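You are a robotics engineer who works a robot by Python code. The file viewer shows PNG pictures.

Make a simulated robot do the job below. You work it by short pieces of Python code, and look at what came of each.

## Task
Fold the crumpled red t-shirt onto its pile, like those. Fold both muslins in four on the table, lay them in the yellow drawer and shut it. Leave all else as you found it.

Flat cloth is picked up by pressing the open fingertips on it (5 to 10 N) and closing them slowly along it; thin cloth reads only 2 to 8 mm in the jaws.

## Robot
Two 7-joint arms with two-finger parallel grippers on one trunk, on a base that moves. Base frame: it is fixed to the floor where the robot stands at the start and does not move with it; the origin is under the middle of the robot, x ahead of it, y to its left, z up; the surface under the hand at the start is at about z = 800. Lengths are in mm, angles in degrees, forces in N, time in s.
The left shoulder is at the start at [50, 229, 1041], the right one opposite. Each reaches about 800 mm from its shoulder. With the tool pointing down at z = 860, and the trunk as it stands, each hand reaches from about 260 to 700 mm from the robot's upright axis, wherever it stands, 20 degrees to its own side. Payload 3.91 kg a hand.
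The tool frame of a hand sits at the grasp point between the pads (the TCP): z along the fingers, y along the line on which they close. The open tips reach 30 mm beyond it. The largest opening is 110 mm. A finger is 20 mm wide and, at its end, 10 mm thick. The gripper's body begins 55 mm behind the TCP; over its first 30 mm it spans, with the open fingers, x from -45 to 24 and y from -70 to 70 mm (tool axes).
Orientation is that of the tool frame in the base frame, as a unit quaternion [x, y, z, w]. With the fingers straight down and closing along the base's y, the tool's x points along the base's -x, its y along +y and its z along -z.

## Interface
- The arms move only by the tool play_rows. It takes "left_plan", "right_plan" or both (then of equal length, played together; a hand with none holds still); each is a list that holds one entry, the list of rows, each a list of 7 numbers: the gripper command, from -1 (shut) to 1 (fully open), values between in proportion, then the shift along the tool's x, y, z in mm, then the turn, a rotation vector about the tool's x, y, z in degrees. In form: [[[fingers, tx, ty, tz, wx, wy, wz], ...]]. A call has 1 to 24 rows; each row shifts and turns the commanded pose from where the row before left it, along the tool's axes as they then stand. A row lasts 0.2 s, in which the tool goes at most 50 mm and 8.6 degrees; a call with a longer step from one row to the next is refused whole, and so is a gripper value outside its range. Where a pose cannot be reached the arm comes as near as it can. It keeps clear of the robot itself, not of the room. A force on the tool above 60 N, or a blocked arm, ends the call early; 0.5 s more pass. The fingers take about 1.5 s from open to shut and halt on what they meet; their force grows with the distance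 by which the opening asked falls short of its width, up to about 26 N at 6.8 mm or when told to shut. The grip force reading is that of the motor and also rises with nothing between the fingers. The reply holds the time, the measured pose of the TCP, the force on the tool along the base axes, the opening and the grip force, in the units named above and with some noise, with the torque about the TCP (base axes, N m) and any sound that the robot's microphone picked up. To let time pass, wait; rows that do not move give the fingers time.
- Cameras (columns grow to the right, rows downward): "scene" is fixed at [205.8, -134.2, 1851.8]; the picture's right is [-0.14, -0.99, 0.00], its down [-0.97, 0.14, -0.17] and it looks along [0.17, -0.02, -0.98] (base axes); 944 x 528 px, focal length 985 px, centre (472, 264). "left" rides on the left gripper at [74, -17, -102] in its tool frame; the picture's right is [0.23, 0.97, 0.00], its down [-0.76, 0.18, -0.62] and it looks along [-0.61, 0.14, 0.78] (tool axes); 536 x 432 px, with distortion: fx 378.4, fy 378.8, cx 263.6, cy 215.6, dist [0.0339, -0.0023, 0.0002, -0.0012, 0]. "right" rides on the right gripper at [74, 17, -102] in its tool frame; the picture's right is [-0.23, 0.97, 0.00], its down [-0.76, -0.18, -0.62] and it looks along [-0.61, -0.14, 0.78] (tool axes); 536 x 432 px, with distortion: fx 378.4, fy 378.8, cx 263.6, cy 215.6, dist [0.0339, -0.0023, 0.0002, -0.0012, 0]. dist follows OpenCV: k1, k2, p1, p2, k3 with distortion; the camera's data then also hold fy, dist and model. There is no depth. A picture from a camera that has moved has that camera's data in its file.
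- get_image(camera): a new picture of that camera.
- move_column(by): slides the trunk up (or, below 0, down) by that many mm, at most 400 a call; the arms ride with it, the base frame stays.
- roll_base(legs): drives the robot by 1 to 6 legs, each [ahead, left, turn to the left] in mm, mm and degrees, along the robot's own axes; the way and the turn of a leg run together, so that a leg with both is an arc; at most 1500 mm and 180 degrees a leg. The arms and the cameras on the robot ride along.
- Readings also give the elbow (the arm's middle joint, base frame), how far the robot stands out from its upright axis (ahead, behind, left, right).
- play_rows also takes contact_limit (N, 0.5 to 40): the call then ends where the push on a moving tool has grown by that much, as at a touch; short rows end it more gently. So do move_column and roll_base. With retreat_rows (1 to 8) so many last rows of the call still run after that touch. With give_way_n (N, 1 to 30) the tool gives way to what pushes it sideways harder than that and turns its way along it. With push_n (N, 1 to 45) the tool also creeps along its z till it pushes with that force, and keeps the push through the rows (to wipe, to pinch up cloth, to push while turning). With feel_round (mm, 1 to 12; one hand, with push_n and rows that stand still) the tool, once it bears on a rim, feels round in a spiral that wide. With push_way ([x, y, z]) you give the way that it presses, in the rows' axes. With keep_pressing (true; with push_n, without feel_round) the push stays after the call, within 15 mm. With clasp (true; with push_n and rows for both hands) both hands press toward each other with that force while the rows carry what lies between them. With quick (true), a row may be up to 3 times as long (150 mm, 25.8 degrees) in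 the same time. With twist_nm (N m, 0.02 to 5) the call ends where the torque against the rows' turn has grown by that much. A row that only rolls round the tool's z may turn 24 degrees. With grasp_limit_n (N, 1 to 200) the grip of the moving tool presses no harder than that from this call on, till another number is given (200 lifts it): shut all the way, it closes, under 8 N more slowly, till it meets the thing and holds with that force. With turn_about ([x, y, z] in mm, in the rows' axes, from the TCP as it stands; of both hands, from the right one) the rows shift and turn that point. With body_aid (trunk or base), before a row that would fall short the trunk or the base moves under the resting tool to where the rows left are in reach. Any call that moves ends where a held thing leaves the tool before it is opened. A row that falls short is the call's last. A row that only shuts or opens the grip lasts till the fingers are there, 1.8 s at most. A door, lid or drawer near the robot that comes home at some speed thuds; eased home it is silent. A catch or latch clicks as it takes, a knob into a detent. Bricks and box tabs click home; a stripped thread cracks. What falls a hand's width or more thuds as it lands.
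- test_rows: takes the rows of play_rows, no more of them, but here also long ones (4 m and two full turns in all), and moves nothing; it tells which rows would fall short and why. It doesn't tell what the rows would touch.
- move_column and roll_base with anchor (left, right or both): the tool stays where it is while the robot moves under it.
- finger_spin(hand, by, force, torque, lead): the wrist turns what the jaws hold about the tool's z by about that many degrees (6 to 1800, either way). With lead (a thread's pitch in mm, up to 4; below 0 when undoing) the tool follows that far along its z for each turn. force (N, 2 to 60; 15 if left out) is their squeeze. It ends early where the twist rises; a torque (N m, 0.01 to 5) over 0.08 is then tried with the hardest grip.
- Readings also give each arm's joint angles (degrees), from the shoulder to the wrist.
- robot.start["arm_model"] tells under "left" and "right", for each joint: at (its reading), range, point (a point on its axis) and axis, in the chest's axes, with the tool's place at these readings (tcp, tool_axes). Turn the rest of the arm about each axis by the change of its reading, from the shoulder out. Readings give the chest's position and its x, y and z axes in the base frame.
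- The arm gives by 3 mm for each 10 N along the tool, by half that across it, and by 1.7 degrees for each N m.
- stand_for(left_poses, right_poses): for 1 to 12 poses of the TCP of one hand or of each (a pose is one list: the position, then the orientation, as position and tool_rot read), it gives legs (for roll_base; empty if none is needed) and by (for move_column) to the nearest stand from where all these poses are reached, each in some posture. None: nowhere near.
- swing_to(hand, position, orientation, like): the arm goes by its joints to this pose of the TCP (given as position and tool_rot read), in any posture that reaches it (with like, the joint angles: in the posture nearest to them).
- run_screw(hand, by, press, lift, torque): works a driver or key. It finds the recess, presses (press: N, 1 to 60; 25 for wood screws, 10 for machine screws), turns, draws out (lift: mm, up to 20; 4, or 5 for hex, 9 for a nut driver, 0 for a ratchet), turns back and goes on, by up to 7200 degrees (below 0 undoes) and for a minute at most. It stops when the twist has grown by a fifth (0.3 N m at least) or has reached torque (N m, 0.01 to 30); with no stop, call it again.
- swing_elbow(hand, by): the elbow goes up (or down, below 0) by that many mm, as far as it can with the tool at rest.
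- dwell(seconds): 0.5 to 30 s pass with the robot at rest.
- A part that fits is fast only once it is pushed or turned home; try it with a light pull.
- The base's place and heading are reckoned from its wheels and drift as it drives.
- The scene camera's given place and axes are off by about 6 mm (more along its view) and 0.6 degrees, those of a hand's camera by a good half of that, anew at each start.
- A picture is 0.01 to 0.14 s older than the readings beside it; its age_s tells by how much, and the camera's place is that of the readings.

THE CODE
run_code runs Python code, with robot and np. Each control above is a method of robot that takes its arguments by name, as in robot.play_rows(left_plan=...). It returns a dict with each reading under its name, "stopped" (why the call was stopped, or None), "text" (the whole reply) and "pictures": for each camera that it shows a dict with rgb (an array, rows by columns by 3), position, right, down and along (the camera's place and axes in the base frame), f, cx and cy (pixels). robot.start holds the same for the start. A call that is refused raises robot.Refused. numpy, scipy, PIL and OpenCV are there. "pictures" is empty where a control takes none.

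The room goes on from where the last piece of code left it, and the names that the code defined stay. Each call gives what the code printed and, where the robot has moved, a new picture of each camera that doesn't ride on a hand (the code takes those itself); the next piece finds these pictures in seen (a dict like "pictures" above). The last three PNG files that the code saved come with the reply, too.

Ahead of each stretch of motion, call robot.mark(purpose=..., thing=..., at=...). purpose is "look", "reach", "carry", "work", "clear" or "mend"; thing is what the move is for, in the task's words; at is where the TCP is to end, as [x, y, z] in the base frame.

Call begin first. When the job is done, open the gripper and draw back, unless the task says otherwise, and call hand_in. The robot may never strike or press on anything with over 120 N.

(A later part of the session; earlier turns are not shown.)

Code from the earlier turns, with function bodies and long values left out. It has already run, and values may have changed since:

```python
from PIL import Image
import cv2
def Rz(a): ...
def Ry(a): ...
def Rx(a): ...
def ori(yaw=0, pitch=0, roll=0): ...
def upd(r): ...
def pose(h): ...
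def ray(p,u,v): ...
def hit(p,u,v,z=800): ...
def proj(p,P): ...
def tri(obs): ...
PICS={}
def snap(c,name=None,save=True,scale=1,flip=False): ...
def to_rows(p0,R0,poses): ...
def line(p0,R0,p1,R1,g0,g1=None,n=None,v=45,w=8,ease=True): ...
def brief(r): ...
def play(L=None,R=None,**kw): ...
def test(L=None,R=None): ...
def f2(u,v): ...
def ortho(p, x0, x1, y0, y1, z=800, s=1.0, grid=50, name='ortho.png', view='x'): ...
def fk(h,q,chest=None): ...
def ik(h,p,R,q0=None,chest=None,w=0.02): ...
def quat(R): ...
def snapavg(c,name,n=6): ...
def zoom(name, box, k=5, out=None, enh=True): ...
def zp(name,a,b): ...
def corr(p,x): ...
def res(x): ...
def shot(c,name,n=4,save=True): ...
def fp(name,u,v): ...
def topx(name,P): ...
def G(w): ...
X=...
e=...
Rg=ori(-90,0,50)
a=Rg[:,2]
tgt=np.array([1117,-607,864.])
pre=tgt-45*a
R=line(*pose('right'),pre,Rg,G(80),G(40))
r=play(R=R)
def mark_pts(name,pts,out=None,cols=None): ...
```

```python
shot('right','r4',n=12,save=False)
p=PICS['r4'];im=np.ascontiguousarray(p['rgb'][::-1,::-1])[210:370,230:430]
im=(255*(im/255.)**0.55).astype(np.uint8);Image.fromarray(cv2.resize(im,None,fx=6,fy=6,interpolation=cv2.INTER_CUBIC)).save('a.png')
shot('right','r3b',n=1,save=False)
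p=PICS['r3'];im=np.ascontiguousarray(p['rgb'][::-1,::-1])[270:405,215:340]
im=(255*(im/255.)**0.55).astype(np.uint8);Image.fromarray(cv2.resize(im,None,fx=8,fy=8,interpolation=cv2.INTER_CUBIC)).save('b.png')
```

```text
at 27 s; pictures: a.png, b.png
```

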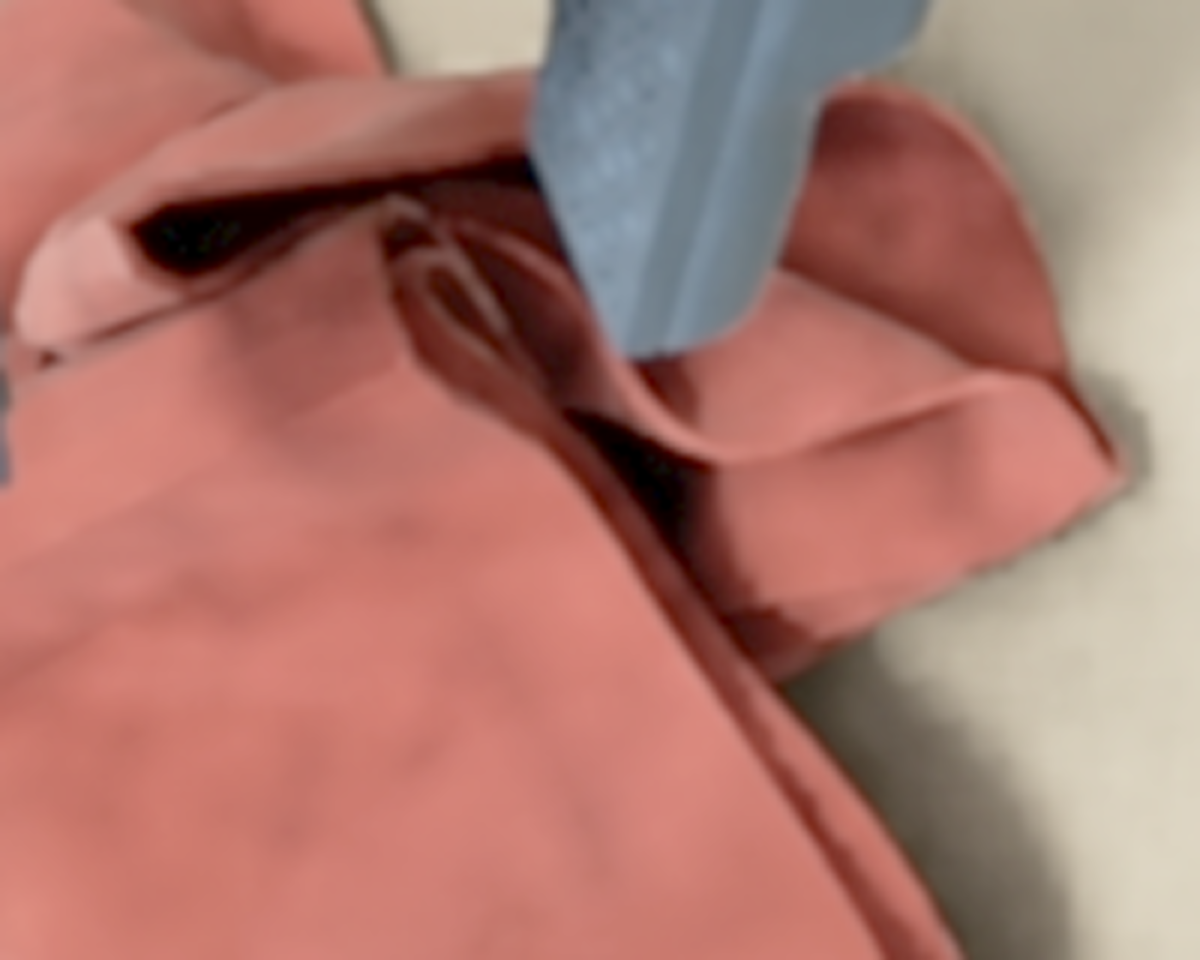

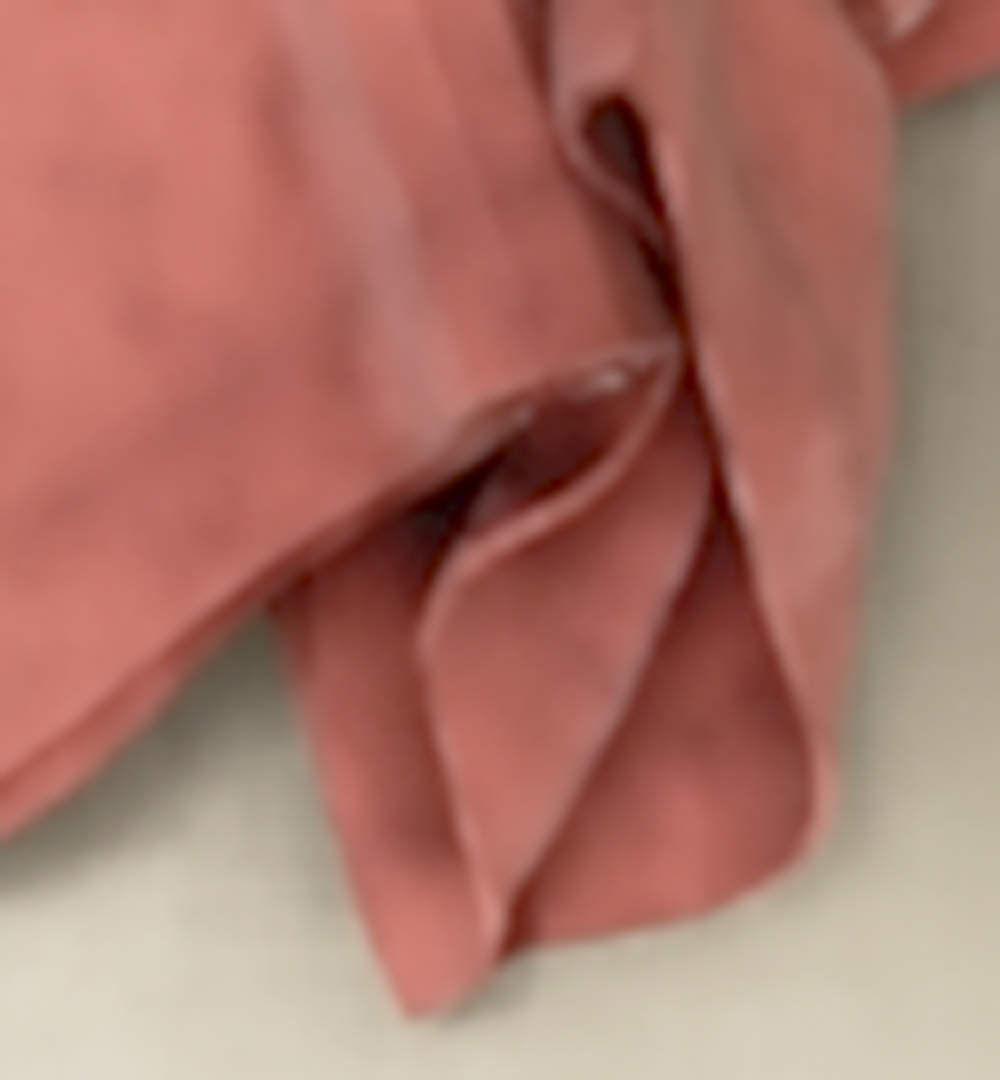

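```python
tgt=np.array([1117,-605,862.])
r=play(R=line(*pose('right'),tgt,Rg,G(40),n=4,ease=False)+[(tgt,Rg,-1)]);brief(r)
shot('right','r5')
```

```text
t=33.6 stopped=None
 left: p=[1279.9, -489.5, 1200.2] q=[0.698, 0.699, 0.111, -0.111] F=[0.1, 0.1, -0.1] w=110.0 gf=0.0 J=[121.4, 27.2, -104.4, 77.0, 130.1, -109.5, 47.6]
 right: p=[1117.7, -604.9, 862.5] q=[0.641, 0.64, 0.299, 0.3] F=[-0.1, -0.1, 0.3] w=3.6 gf=11.3 J=[56.4, 22.5, -68.6, 63.4, 104.9, -54.4, 22.6]
 base=[1102.6, -51.3, -86.5] chest=[1104.0, -50.5, 1191.7]
at 34 s; pictures: scene, r5.png
```

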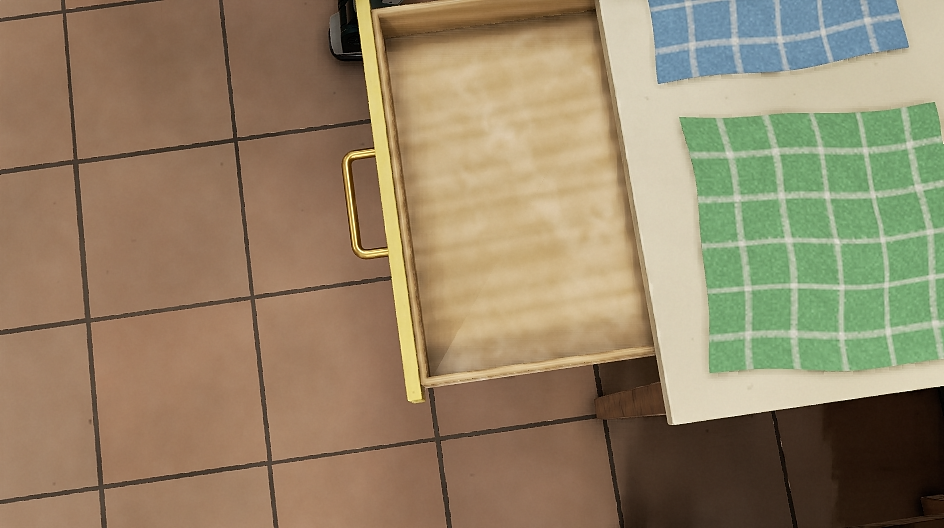

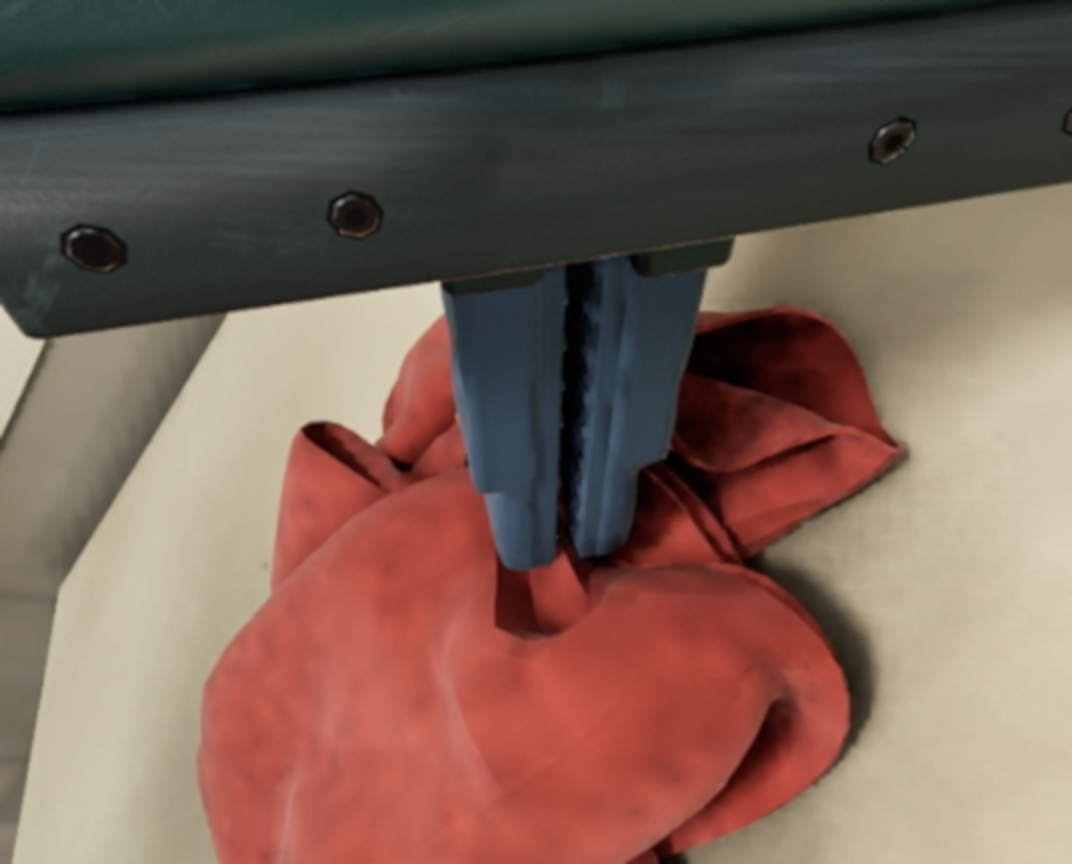

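```python
R=line(*pose('right'),[1080,-580,1390],ori(-90,0,70),-1,n=18)
L=line(*pose('left'),[1390,-440,1100],ori(-158,50),1,n=18)
t=test(L,R);print(t)
if 'every row' in t:
    robot.mark(purpose='work',thing='red t-shirt: lift to hang it out',at=[1080,-580,1390])
    r=play(L=L,R=R);brief(r)
    shot('left','l6');shot('right','r6')
```

```text
every row is in reach
t=37.8 stopped=None
 left: p=[1390.2, -439.8, 1099.4] q=[0.889, 0.174, -0.416, 0.08] F=[0.1, 0.0, -0.1] w=110.0 gf=0.0 J=[98.5, 85.6, -93.3, 116.4, 129.1, -57.9, -49.9]
 right: p=[1079.4, -581.3, 1389.8] q=[0.58, 0.577, 0.408, 0.405] F=[0.2, 0.2, -0.6] w=3.6 gf=10.4 J=[99.3, 26.2, -49.6, 65.0, 124.3, -78.1, 55.8]
 base=[1102.6, -51.3, -86.5] chest=[1103.9, -50.7, 1192.1]
at 38 s; pictures: scene, l6.png, r6.png
```

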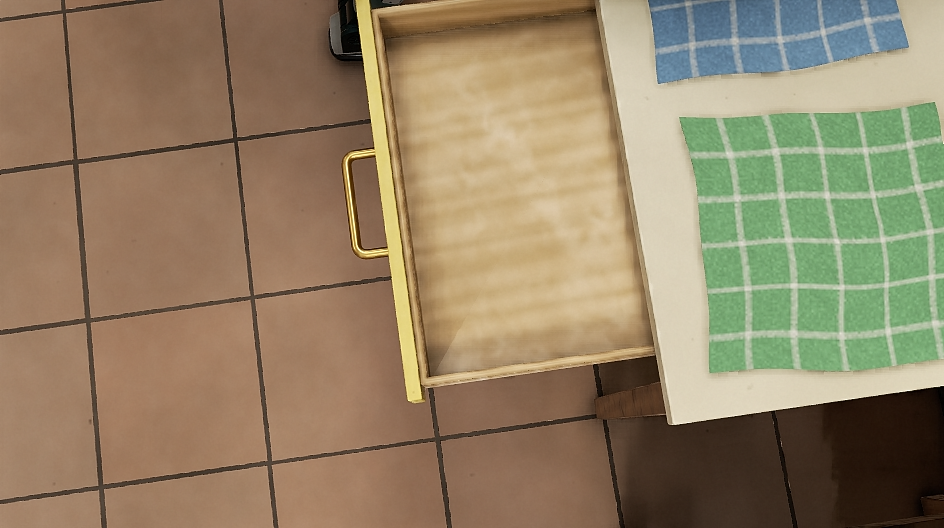

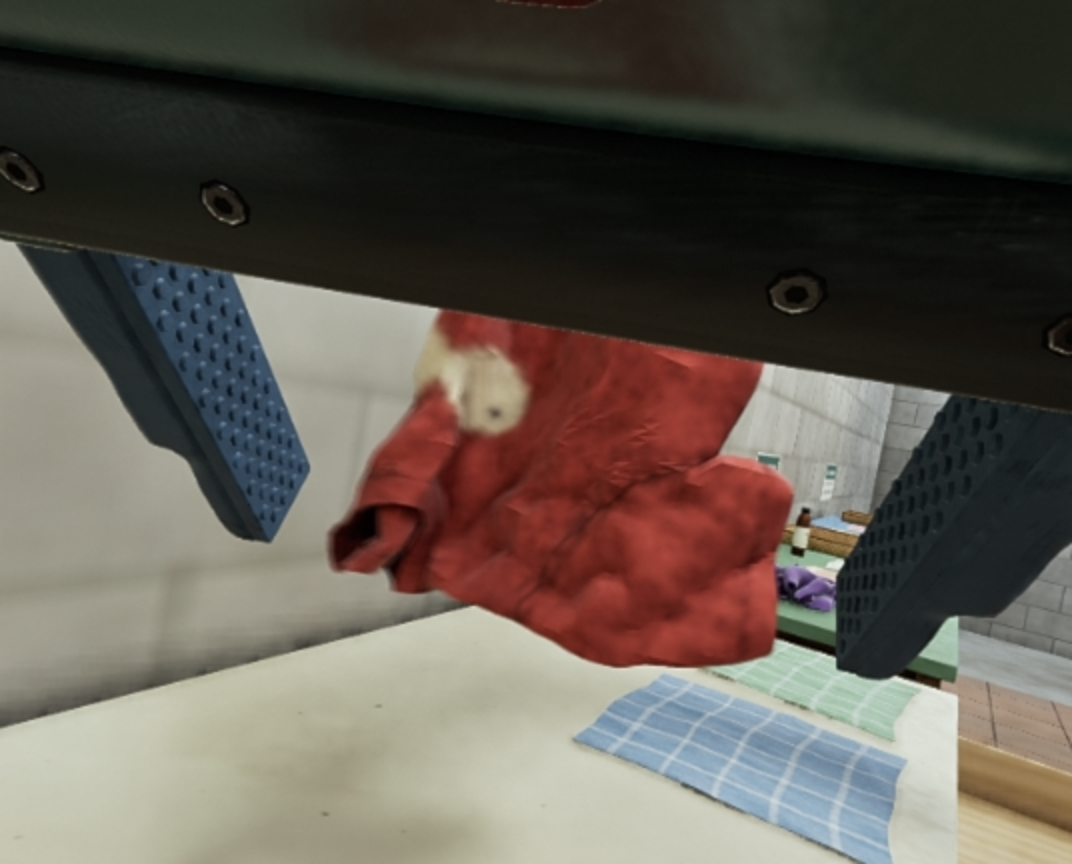

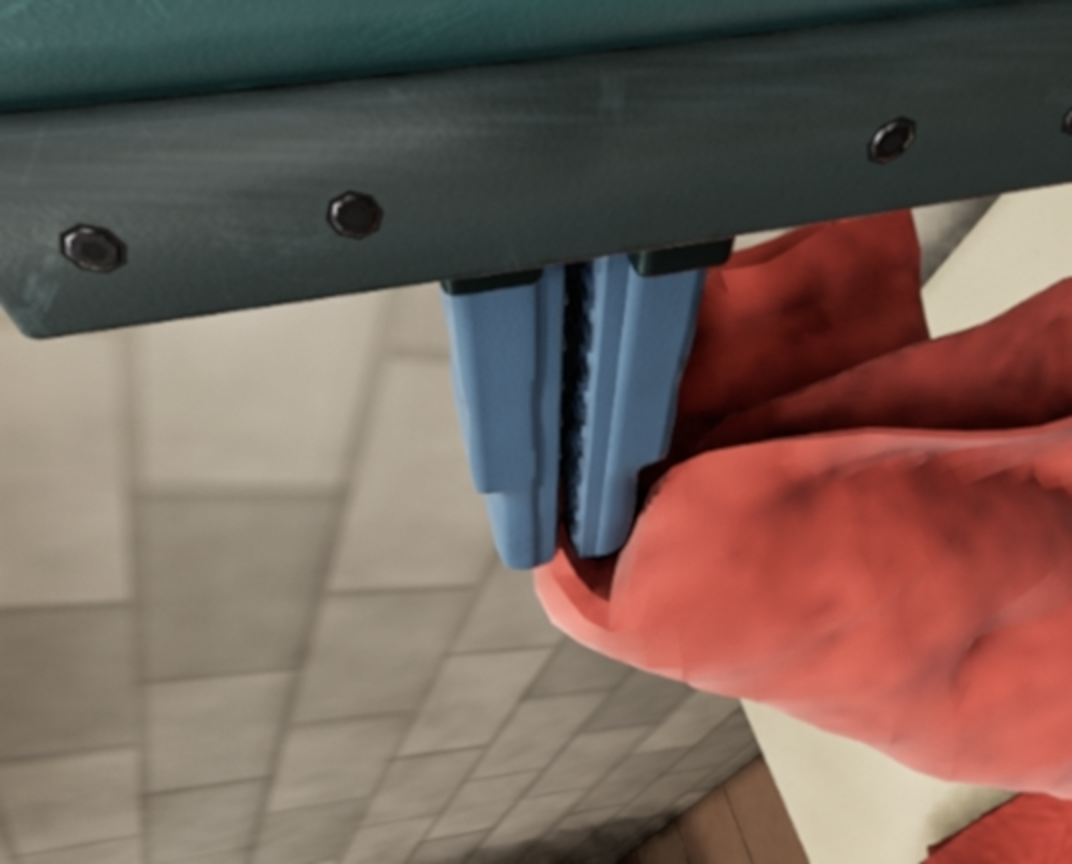

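```python
def hitx(p,u,v,x):
    o,d=ray(p,u,v);return o+d*(x-o[0])/d[0]
def hity(p,u,v,y):
    o,d=ray(p,u,v);return o+d*(y-o[1])/d[1]
for n,uv in [('low',(620,665)),('sl near',(775,655)),('sl near',(790,490)),('pit',(715,460)),('side',(762,365)),('eye',(493,412)),('sl far',(335,560))]:
    print(n,hitx(*fp('l6',*uv),1100))
L=line(*pose('left'),[1370,-400,1250],ori(-158,55),1)
t=test(L);print(t)
if 'every row' in t:
    robot.mark(purpose='reach',thing='second hem corner of the red t-shirt',at=[1370,-400,1250])
    r=play(L=L);brief(r)
    shot('left','l7')
```

```text
low [1100.  -535.2  973.3]
sl near [1100.  -454.4 1006.3]
sl near [1100.  -462.7 1089.9]
pit [1100.  -503.9 1097.3]
side [1100.  -489.  1151.2]
eye [1100.  -651.6 1099.2]
sl far [1100.  -762.6  973.2]
every row is in reach
t=42.1 stopped=None
 left: p=[1369.4, -399.5, 1250.8] q=[0.872, 0.17, -0.451, 0.088] F=[0.0, -0.3, -0.1] w=110.0 gf=0.0 J=[109.8, 84.0, -76.6, 116.9, 137.1, -70.9, -31.3]
 right: p=[1079.4, -581.4, 1389.6] q=[0.58, 0.577, 0.408, 0.405] F=[0.2, -0.2, -0.6] w=3.6 gf=10.8 J=[99.2, 26.2, -49.6, 65.0, 124.3, -78.1, 55.9]
 base=[1102.6, -51.3, -86.5] chest=[1103.9, -50.7, 1192.1]
at 42 s; pictures: scene, l7.png
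```

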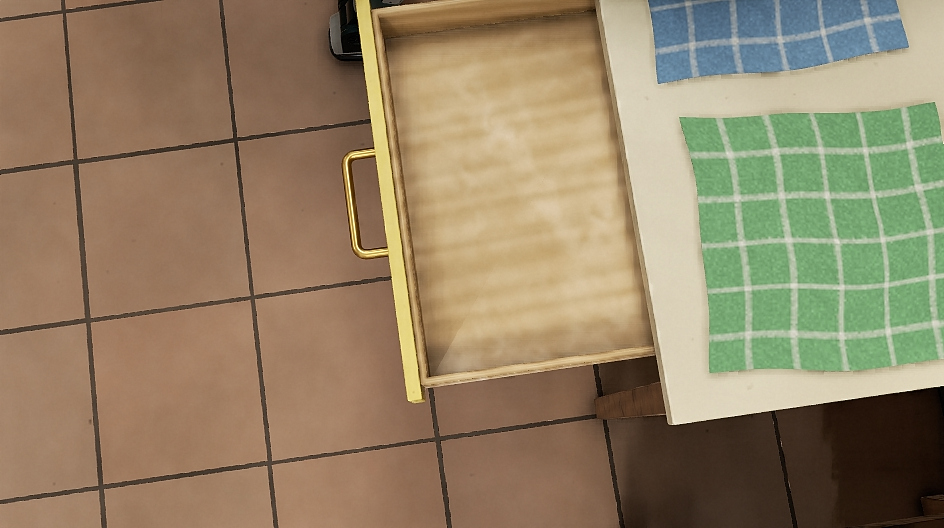

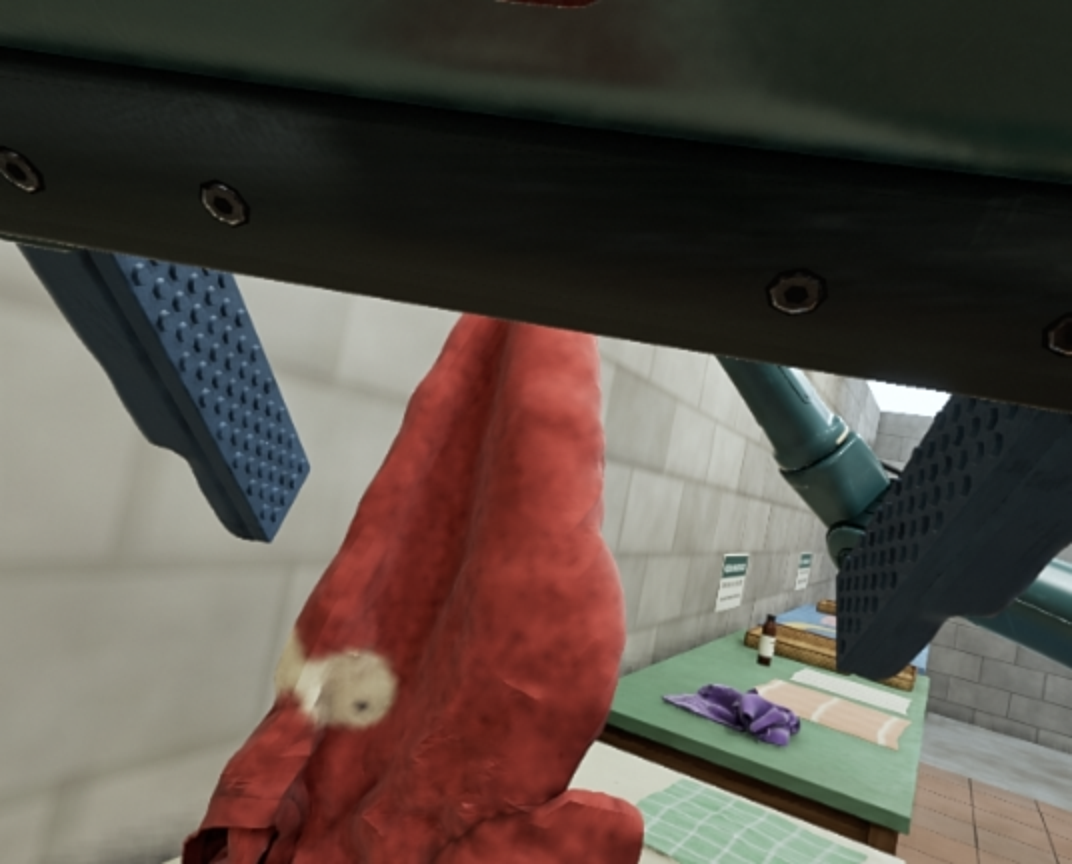

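```python
for n,a,b in [('eye',(493,412),(361,706)),('cuff',(331,533),(186,834)),('cuff top',(378,503),(245,826)),('pit near',(718,458),(570,790)),('near cuff top',(785,478),(636,808)),('tail',(436,330),(293,630))]:
    X,e=tri([fp('l6',*a),fp('l7',*b)]);print(n,X,np.round(e,1))
zoom('l6',(300,290,820,690),4)
```

```text
eye [1138.  -623.  1099.5] [2.4 2.4]
cuff [1177.7 -692.6 1013.6] [1.8 1.8]
cuff top [1187.2 -647.  1040.1] [6.6 6.6]
pit near [1126.9 -492.3 1098.9] [1.8 1.8]
near cuff top [1107.1 -463.7 1095.3] [1. 1.]
tail [1175.4 -646.5 1138.7] [0.5 0.5]
at 42 s; pictures: z_l6.png
```

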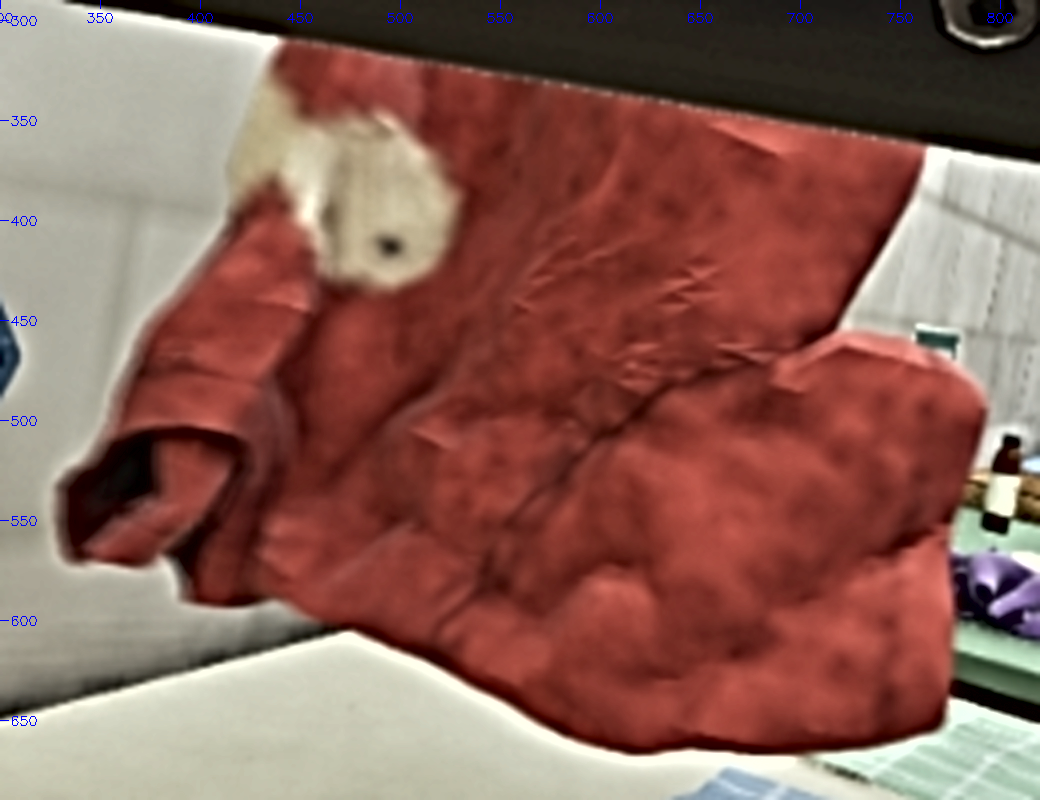

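```python
R=line(*pose('right'),[1080,-560,1390],ori(-170,0,70),-1,n=15)
L=line(*pose('left'),[1390,-390,1110],ori(-163,55),1,n=15)
t=test(L,R);print(t)
if 'every row' in t:
    robot.mark(purpose='work',thing='red t-shirt: turn its shoulder to the left hand',at=[1080,-560,1390])
    r=play(L=L,R=R);brief(r)
    shot('left','l8')
```

```text
every row is in reach
t=45.8 stopped=None
 left: p=[1389.7, -390.6, 1108.5] q=[0.876, 0.129, -0.459, 0.068] F=[0.1, -0.3, -0.2] w=110.0 gf=0.1 J=[93.1, 94.1, -87.9, 122.1, 137.9, -60.2, -59.7]
 right: p=[1079.7, -560.2, 1390.4] q=[0.814, 0.072, 0.048, 0.574] F=[0.4, 0.3, -0.3] w=3.6 gf=10.9 J=[124.1, 27.6, -79.0, 102.6, 59.5, -84.6, 159.4]
 base=[1102.6, -51.3, -86.5] chest=[1103.9, -50.8, 1191.7]
at 46 s; pictures: scene, l8.png
```

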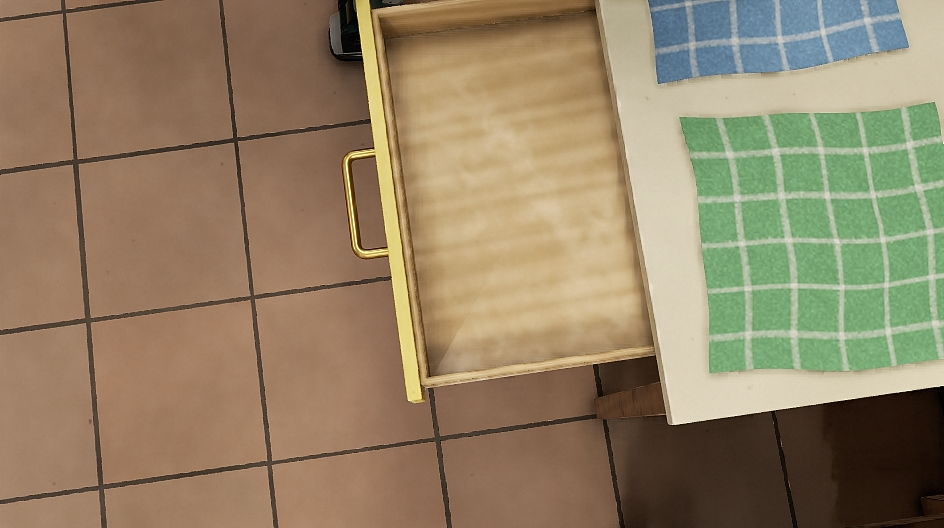

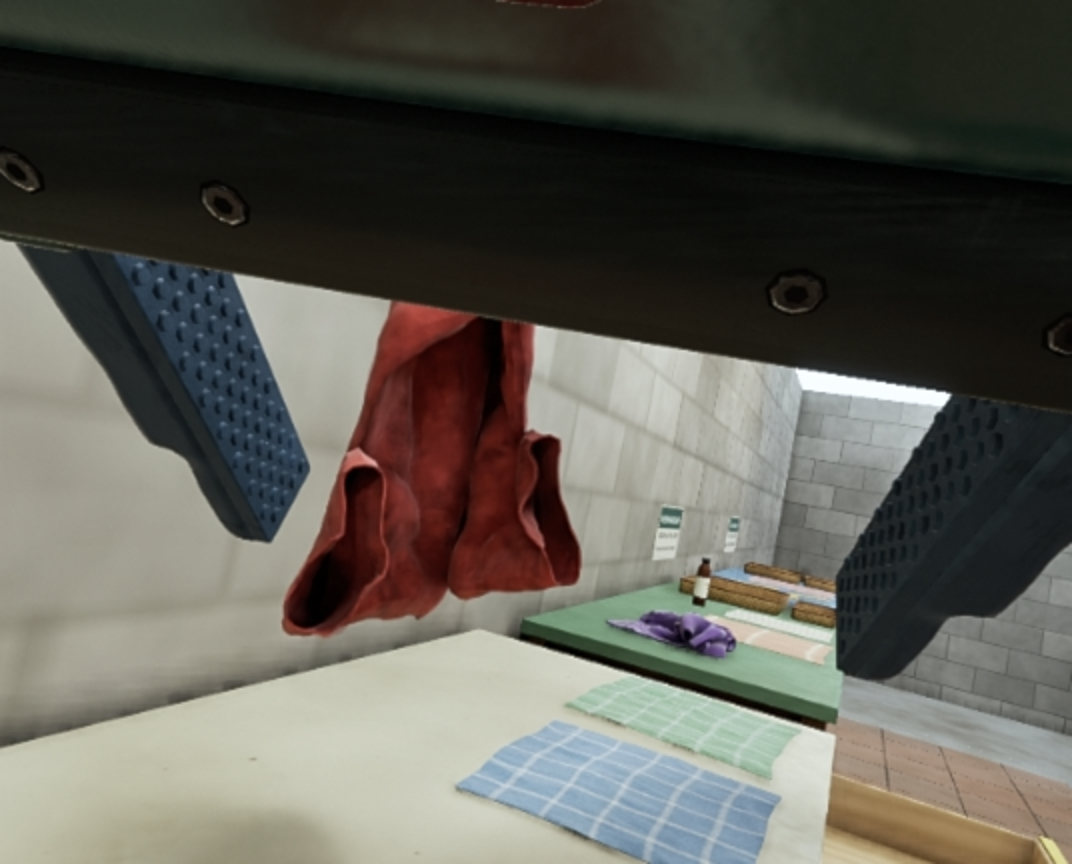

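```python
p=PICS['l8'];print(p['position'])
for n,uv in [('A top',(358,452)),('A low',(290,630)),('A low2',(325,634)),('A sh',(420,616)),('B top',(530,432)),('B low',(575,582)),('B sh',(458,597))]:
    print(n,[hitx(*fp('l8',*uv),x) for x in (1200,1150,1100,1050,1000)])
zoom('l8',(250,280,630,660),5)
shot('right','r8')
```

```text
[1505.3 -340.3 1106.8]
A top [array([1200. , -579.7, 1100.6]), array([1150. , -618.9, 1099.6]), array([1100. , -658.2, 1098.6]), array([1050. , -697.4, 1097.6]), array([1000. , -736.6, 1096.6])]
A low [array([1200. , -597.9, 1007.3]), array([1150. , -640.1,  991.1]), array([1100. , -682.3,  974.8]), array([1050. , -724.5,  958.5]), array([1000. , -766.6,  942.2])]
A low2 [array([1200. , -576.4, 1010.9]), array([1150. , -615.1,  995.2]), array([1100. , -653.8,  979.6]), array([1050. , -692.4,  963.9]), array([1000. , -731.1,  948.2])]
A sh [array([1200. , -525.8, 1032.5]), array([1150. , -556.1, 1020.3]), array([1100. , -586.5, 1008.2]), array([1050. , -616.9,  996. ]), array([1000. , -647.3,  983.8])]
B top [array([1200. , -488.6, 1124.8]), array([1150. , -512.9, 1127.8]), array([1100. , -537.2, 1130.7]), array([1050. , -561.5, 1133.7]), array([1000. , -585.8, 1136.7])]
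B low [array([1200. , -454.1, 1065.2]), array([1150. , -472.7, 1058.4]), array([1100. , -491.4, 1051.6]), array([1050. , -510. , 1044.7]), array([1000. , -528.6, 1037.9])]
B sh [array([1200. , -508.2, 1045.6]), array([1150. , -535.6, 1035.5]), array([1100. , -563.1, 1025.5]), array([1050. , -590.6, 1015.5]), array([1000. , -618.1, 1005.5])]
at 48 s; pictures: z_l8.png, r8.png
```

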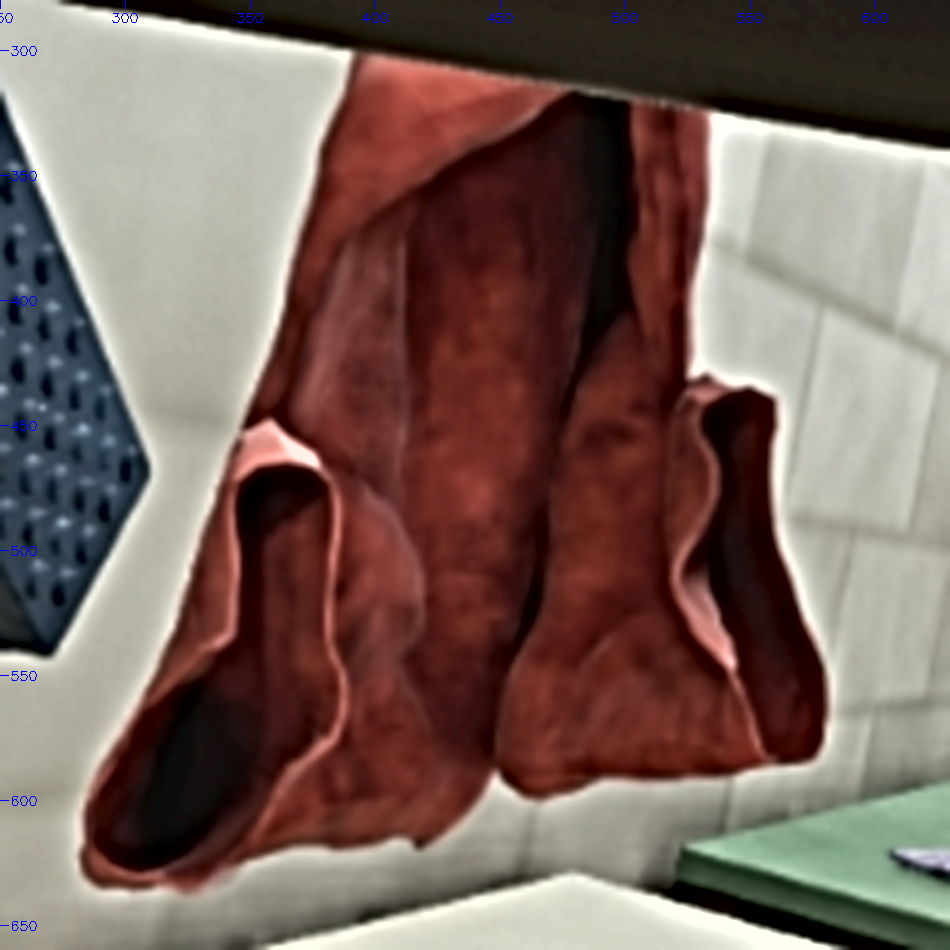

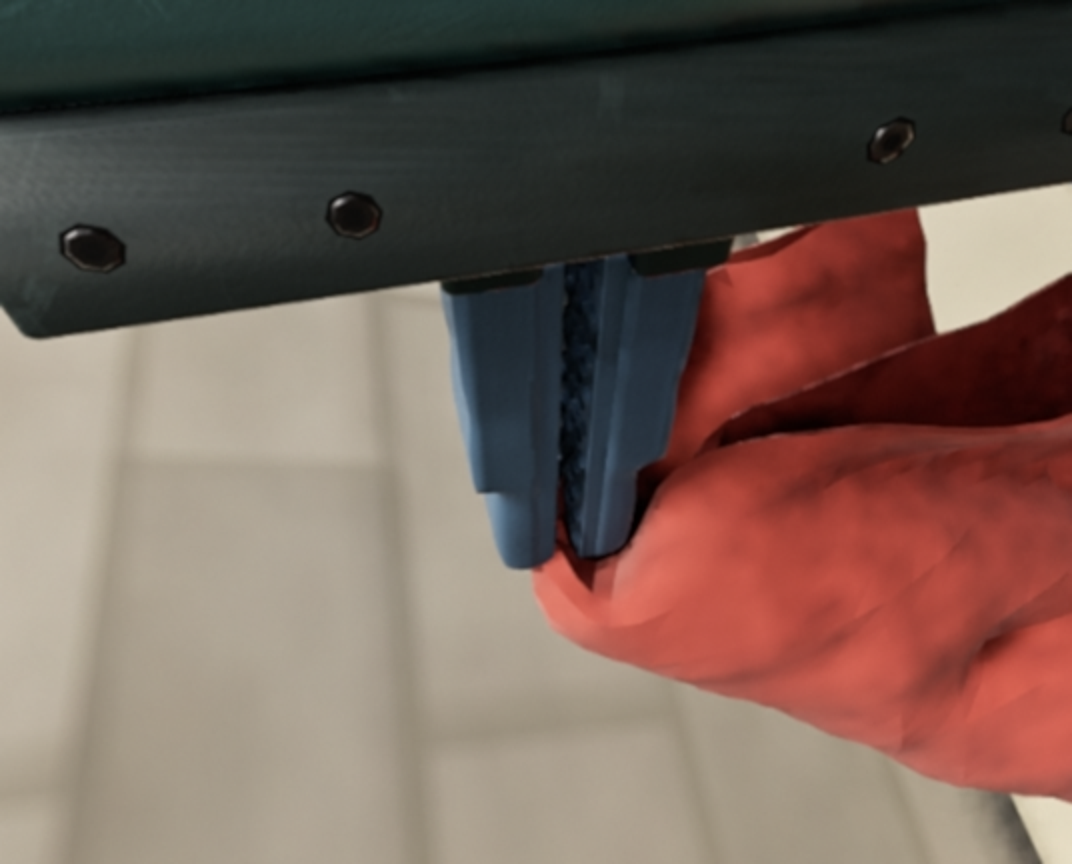

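```python
L=line(*pose('left'),[1300,-575,1030],ori(-172,78),1,G(80))
t=test(L);print(t)
if 'every row' in t:
    robot.mark(purpose='reach',thing='shoulder of the red t-shirt',at=[1170,-590,1020])
    r=play(L=L);brief(r)
    shot('left','l9')
```

```text
every row is in reach
t=49.6 stopped=None
 left: p=[1300.4, -574.9, 1030.1] q=[0.777, 0.052, -0.626, 0.046] F=[0.1, -0.1, 0.0] w=78.8 gf=0.1 J=[62.5, 50.3, -69.1, 77.4, 151.9, -60.7, -88.7]
 right: p=[1079.9, -560.0, 1390.3] q=[0.814, 0.072, 0.049, 0.574] F=[0.3, 0.0, -0.4] w=3.6 gf=11.5 J=[124.1, 27.6, -78.9, 102.6, 59.6, -84.5, 159.3]
 base=[1102.6, -51.3, -86.5] chest=[1104.0, -50.6, 1191.3]
at 50 s; pictures: scene, l9.png
```

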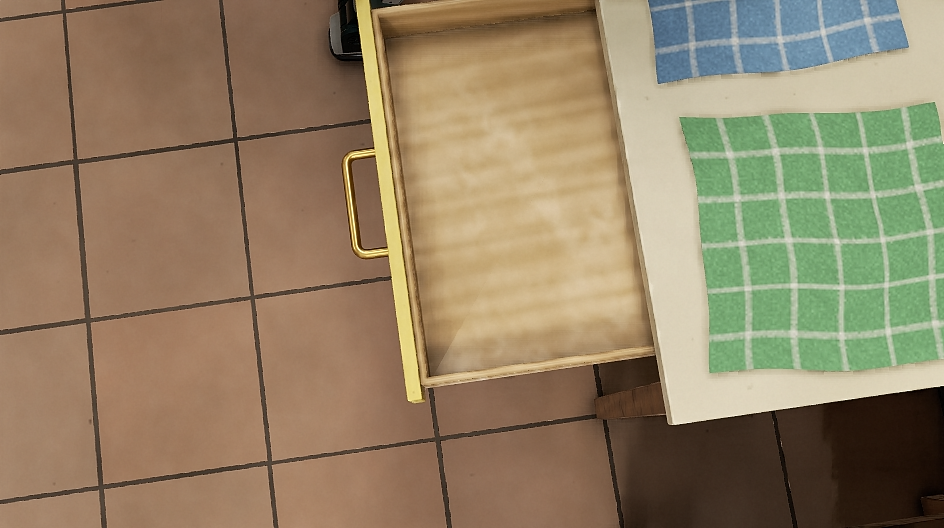

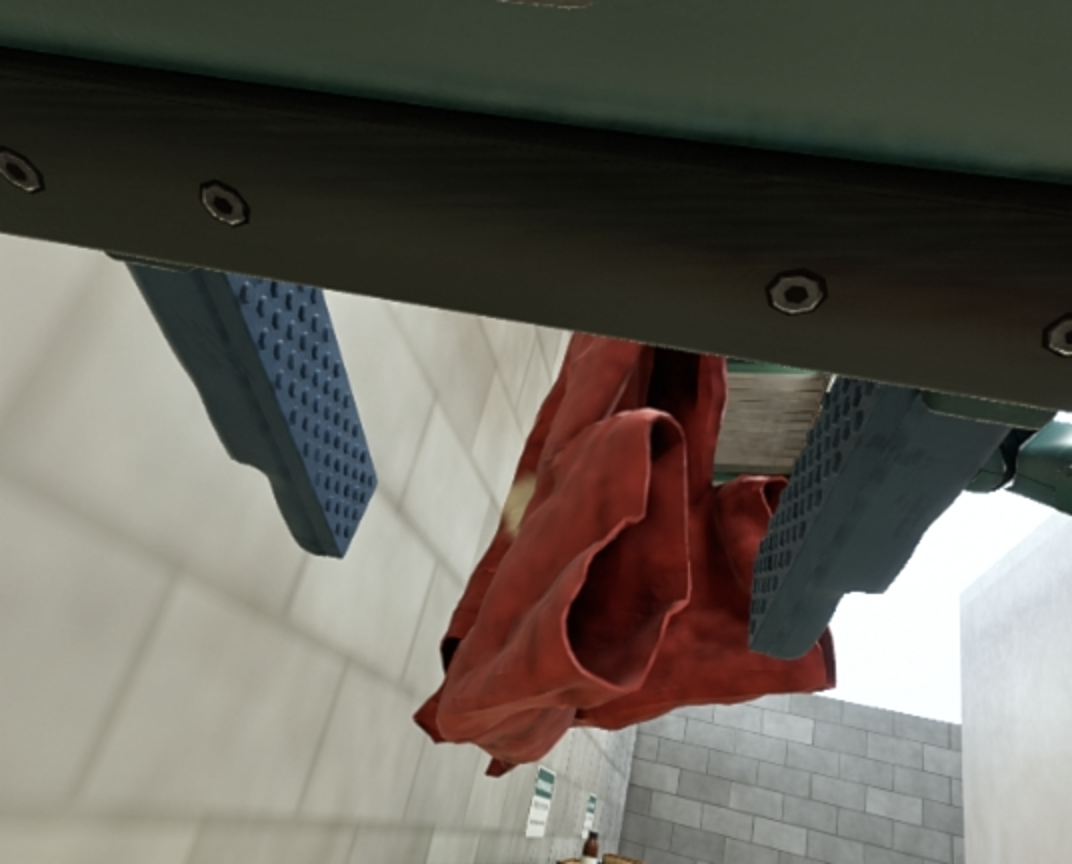

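```python
for n,a,b in [('cuff kink L',(343,533),(644,516)),('cuff kink R',(386,572),(688,602)),('cuff top',(362,465),(665,414)),('cuff low',(305,628),(620,690)),('pointy',(418,618),(492,776)),('pointy2',(325,636),(492,776)),('pointy3',(325,636),(415,717)),('pointy4',(284,622),(415,717)),('B low',(565,585),(830,690)),('B top',(550,437),(782,478)),('B sh',(463,598),(590,728))]:
    X,e=tri([fp('l8',*a),fp('l9',*b)]);print(n,X,np.round(e,1))
zoom('l9',(380,320,860,800),4)
```

```text
cuff kink L [1206.6 -572.4 1060.5] [1. 1.]
cuff kink R [1185.6 -557.9 1043.9] [1.3 1.3]
cuff top [1205.4 -571.3 1094.7] [0.3 0.3]
cuff low [1218.2 -571.2 1013. ] [4.4 4.4]
pointy [1004.7 -648.1  985.5] [3.3 3.3]
pointy2 [1143.8 -616.8  989. ] [4.2 4.2]
pointy3 [1121.4 -646.4  991.5] [10.7 10.7]
pointy4 [1155.5 -641.4  996.4] [0.6 0.6]
B low [1082.7 -503.7 1046.1] [0.1 0.1]
B top [1090.3 -528.8 1131.1] [0.9 0.9]
B sh [1030.5 -599.8 1014.7] [3.7 3.7]
at 50 s; pictures: z_l9.png
```

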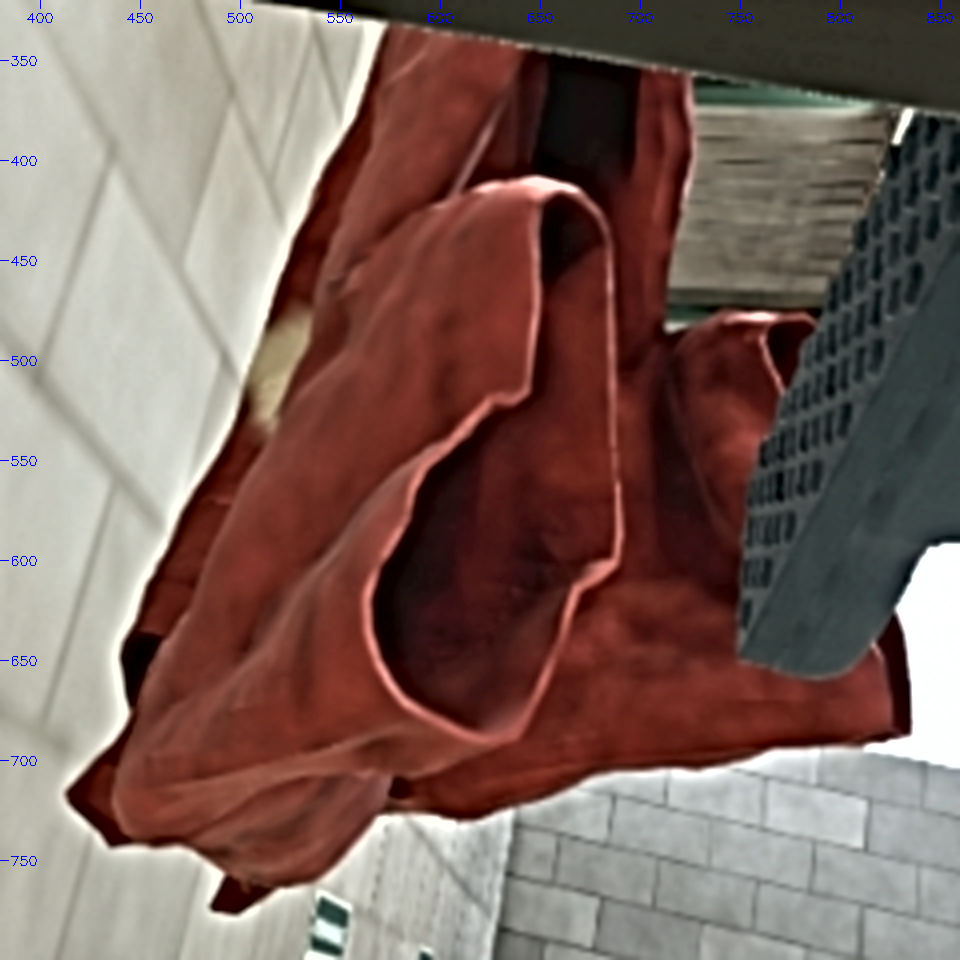

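```python
Rg=ori(-146,84);a=Rg[:,2]
tip=np.array([1160,-611,1008.]);tgt=tip-30*a;pre=tgt-65*a
print(tgt,pre)
L=line(*pose('left'),pre,Rg,G(80),G(90),n=5)+line(pre,Rg,tgt,Rg,G(90),n=3,ease=False)
t=test(L);print(t)
if 'every row' in t:
    robot.mark(purpose='reach',thing='shoulder of the red t-shirt',at=tgt.tolist())
    r=play(L=L+[(tgt,Rg,-1)]);brief(r)
    shot('left','l10')
```

```text
[1184.7 -594.3 1011.1] [1238.3 -558.2 1017.9]
every row is in reach
t=53.0 stopped=None
 left: p=[1184.0, -595.2, 1012.1] q=[0.711, 0.217, -0.639, 0.196] F=[0.0, -0.1, -0.2] w=2.9 gf=25.3 J=[52.4, 42.7, -68.2, 97.2, 129.6, -10.8, -67.5]
 right: p=[1080.1, -560.0, 1390.5] q=[0.814, 0.072, 0.049, 0.574] F=[0.1, 0.4, -0.3] w=3.6 gf=11.3 J=[124.1, 27.6, -79.0, 102.7, 59.5, -84.5, 159.4]
 base=[1102.6, -51.3, -86.5] chest=[1104.0, -50.8, 1192.3]
at 53 s; pictures: scene, l10.png
```

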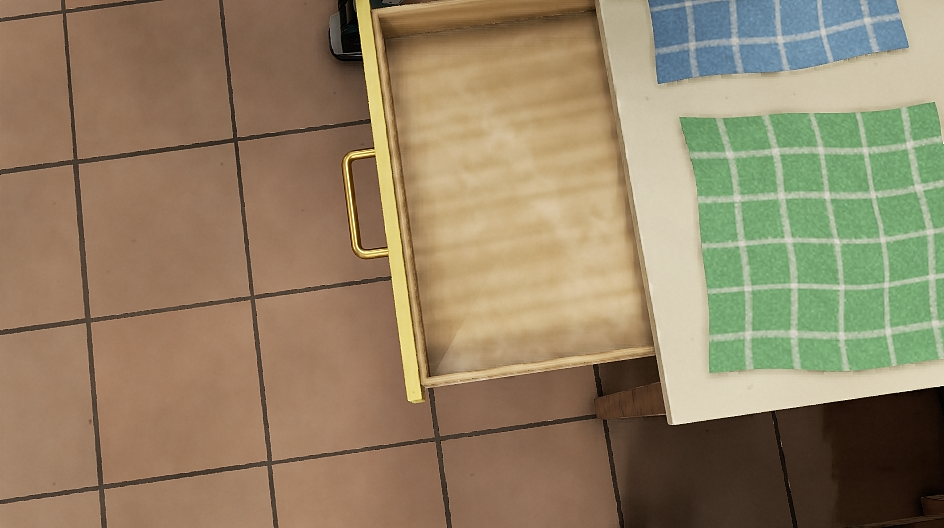

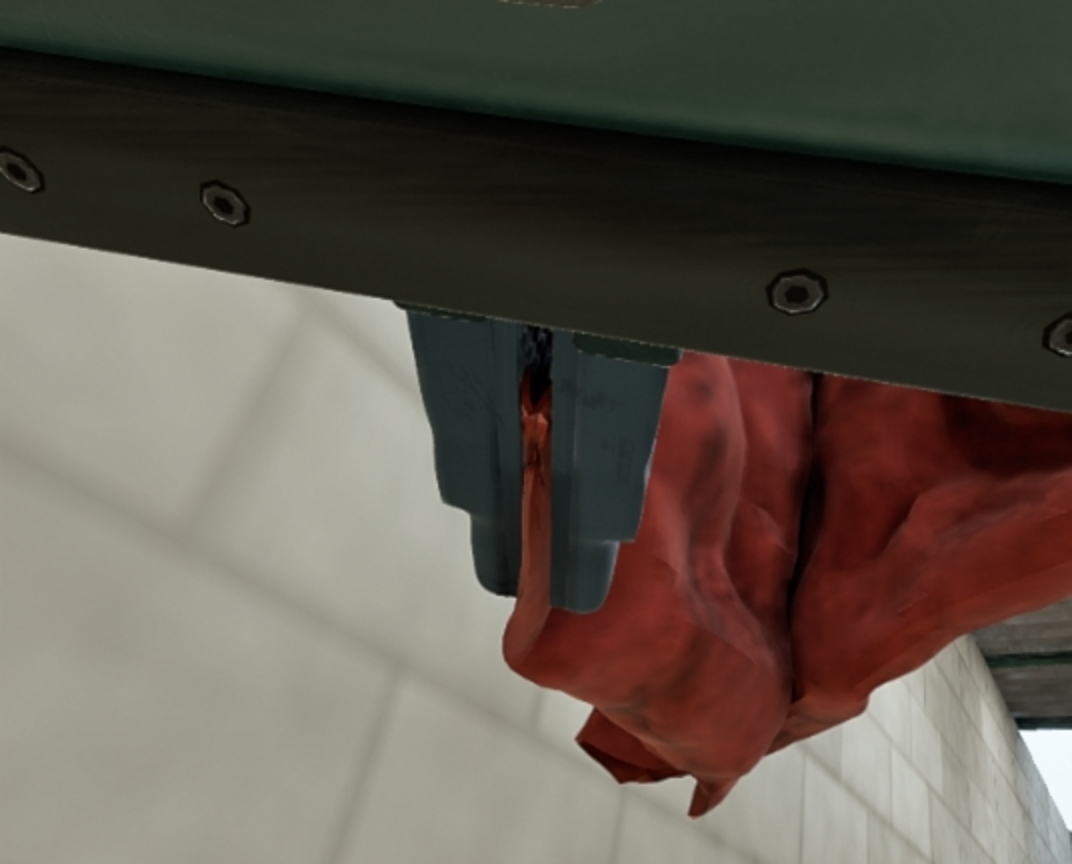

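```python
def sm(n):
    w=np.ones(n)
    if n>4: w[0]=w[-1]=.4;w[1]=w[-2]=.8
    return np.cumsum(w)/w.sum()
from scipy.interpolate import PchipInterpolator
def path(keys,n,fn=None,ease=True):
    """keys: list of (t, [x,y,z,yaw,pitch,roll,spin], grip)"""
    T=np.array([k[0] for k in keys],float);V=np.array([k[1] for k in keys],float);Gs=np.array([k[2] for k in keys],float)
    f=PchipInterpolator(T,V);out=[]
    for s in (sm(n) if ease else np.arange(1,n+1)/n):
        t=T[0]+s*(T[-1]-T[0]);v=f(t)
        out.append((v[:3],ori(*v[3:6])@Rz(v[6]),float(np.interp(t,T,Gs))))
    return out
def steps(h,P):
    rows=np.array(to_rows(*pose(h),P));return round(np.linalg.norm(rows[:,1:4],axis=1).max(),1),round(np.linalg.norm(rows[:,4:],axis=1).max(),1)
pl=pose('left')[0];pr=pose('right')[0]
L1=path([(0,[*pl,-146,84,0,0],-1),(1,[1230,-560,1370,-155,55,0,-75],-1)],14)
R1=path([(0,[*pr,-170,0,70,0],-1),(0.5,[990,-520,1290,-150,0,65,0],-1),(1,[965,-490,1170,-125,0,60,0],-1)],14)
L2=path([(0,[1230,-560,1370,-155,55,0,-75],-1),(1,[1200,-560,1450,-160,55,0,-180],-1)],16)
R2=line(R1[-1][0],R1[-1][1],[900,-440,1080],ori(-28,58),1,n=16)
print(steps('left',L1+L2),steps('right',R1+R2))
print(test(L1+L2,R1+R2))
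```

```text
(np.float64(29.2), np.float64(7.1)) (np.float64(24.6), np.float64(6.5))
every row is in reach
at 54 s; pictures: scene
```

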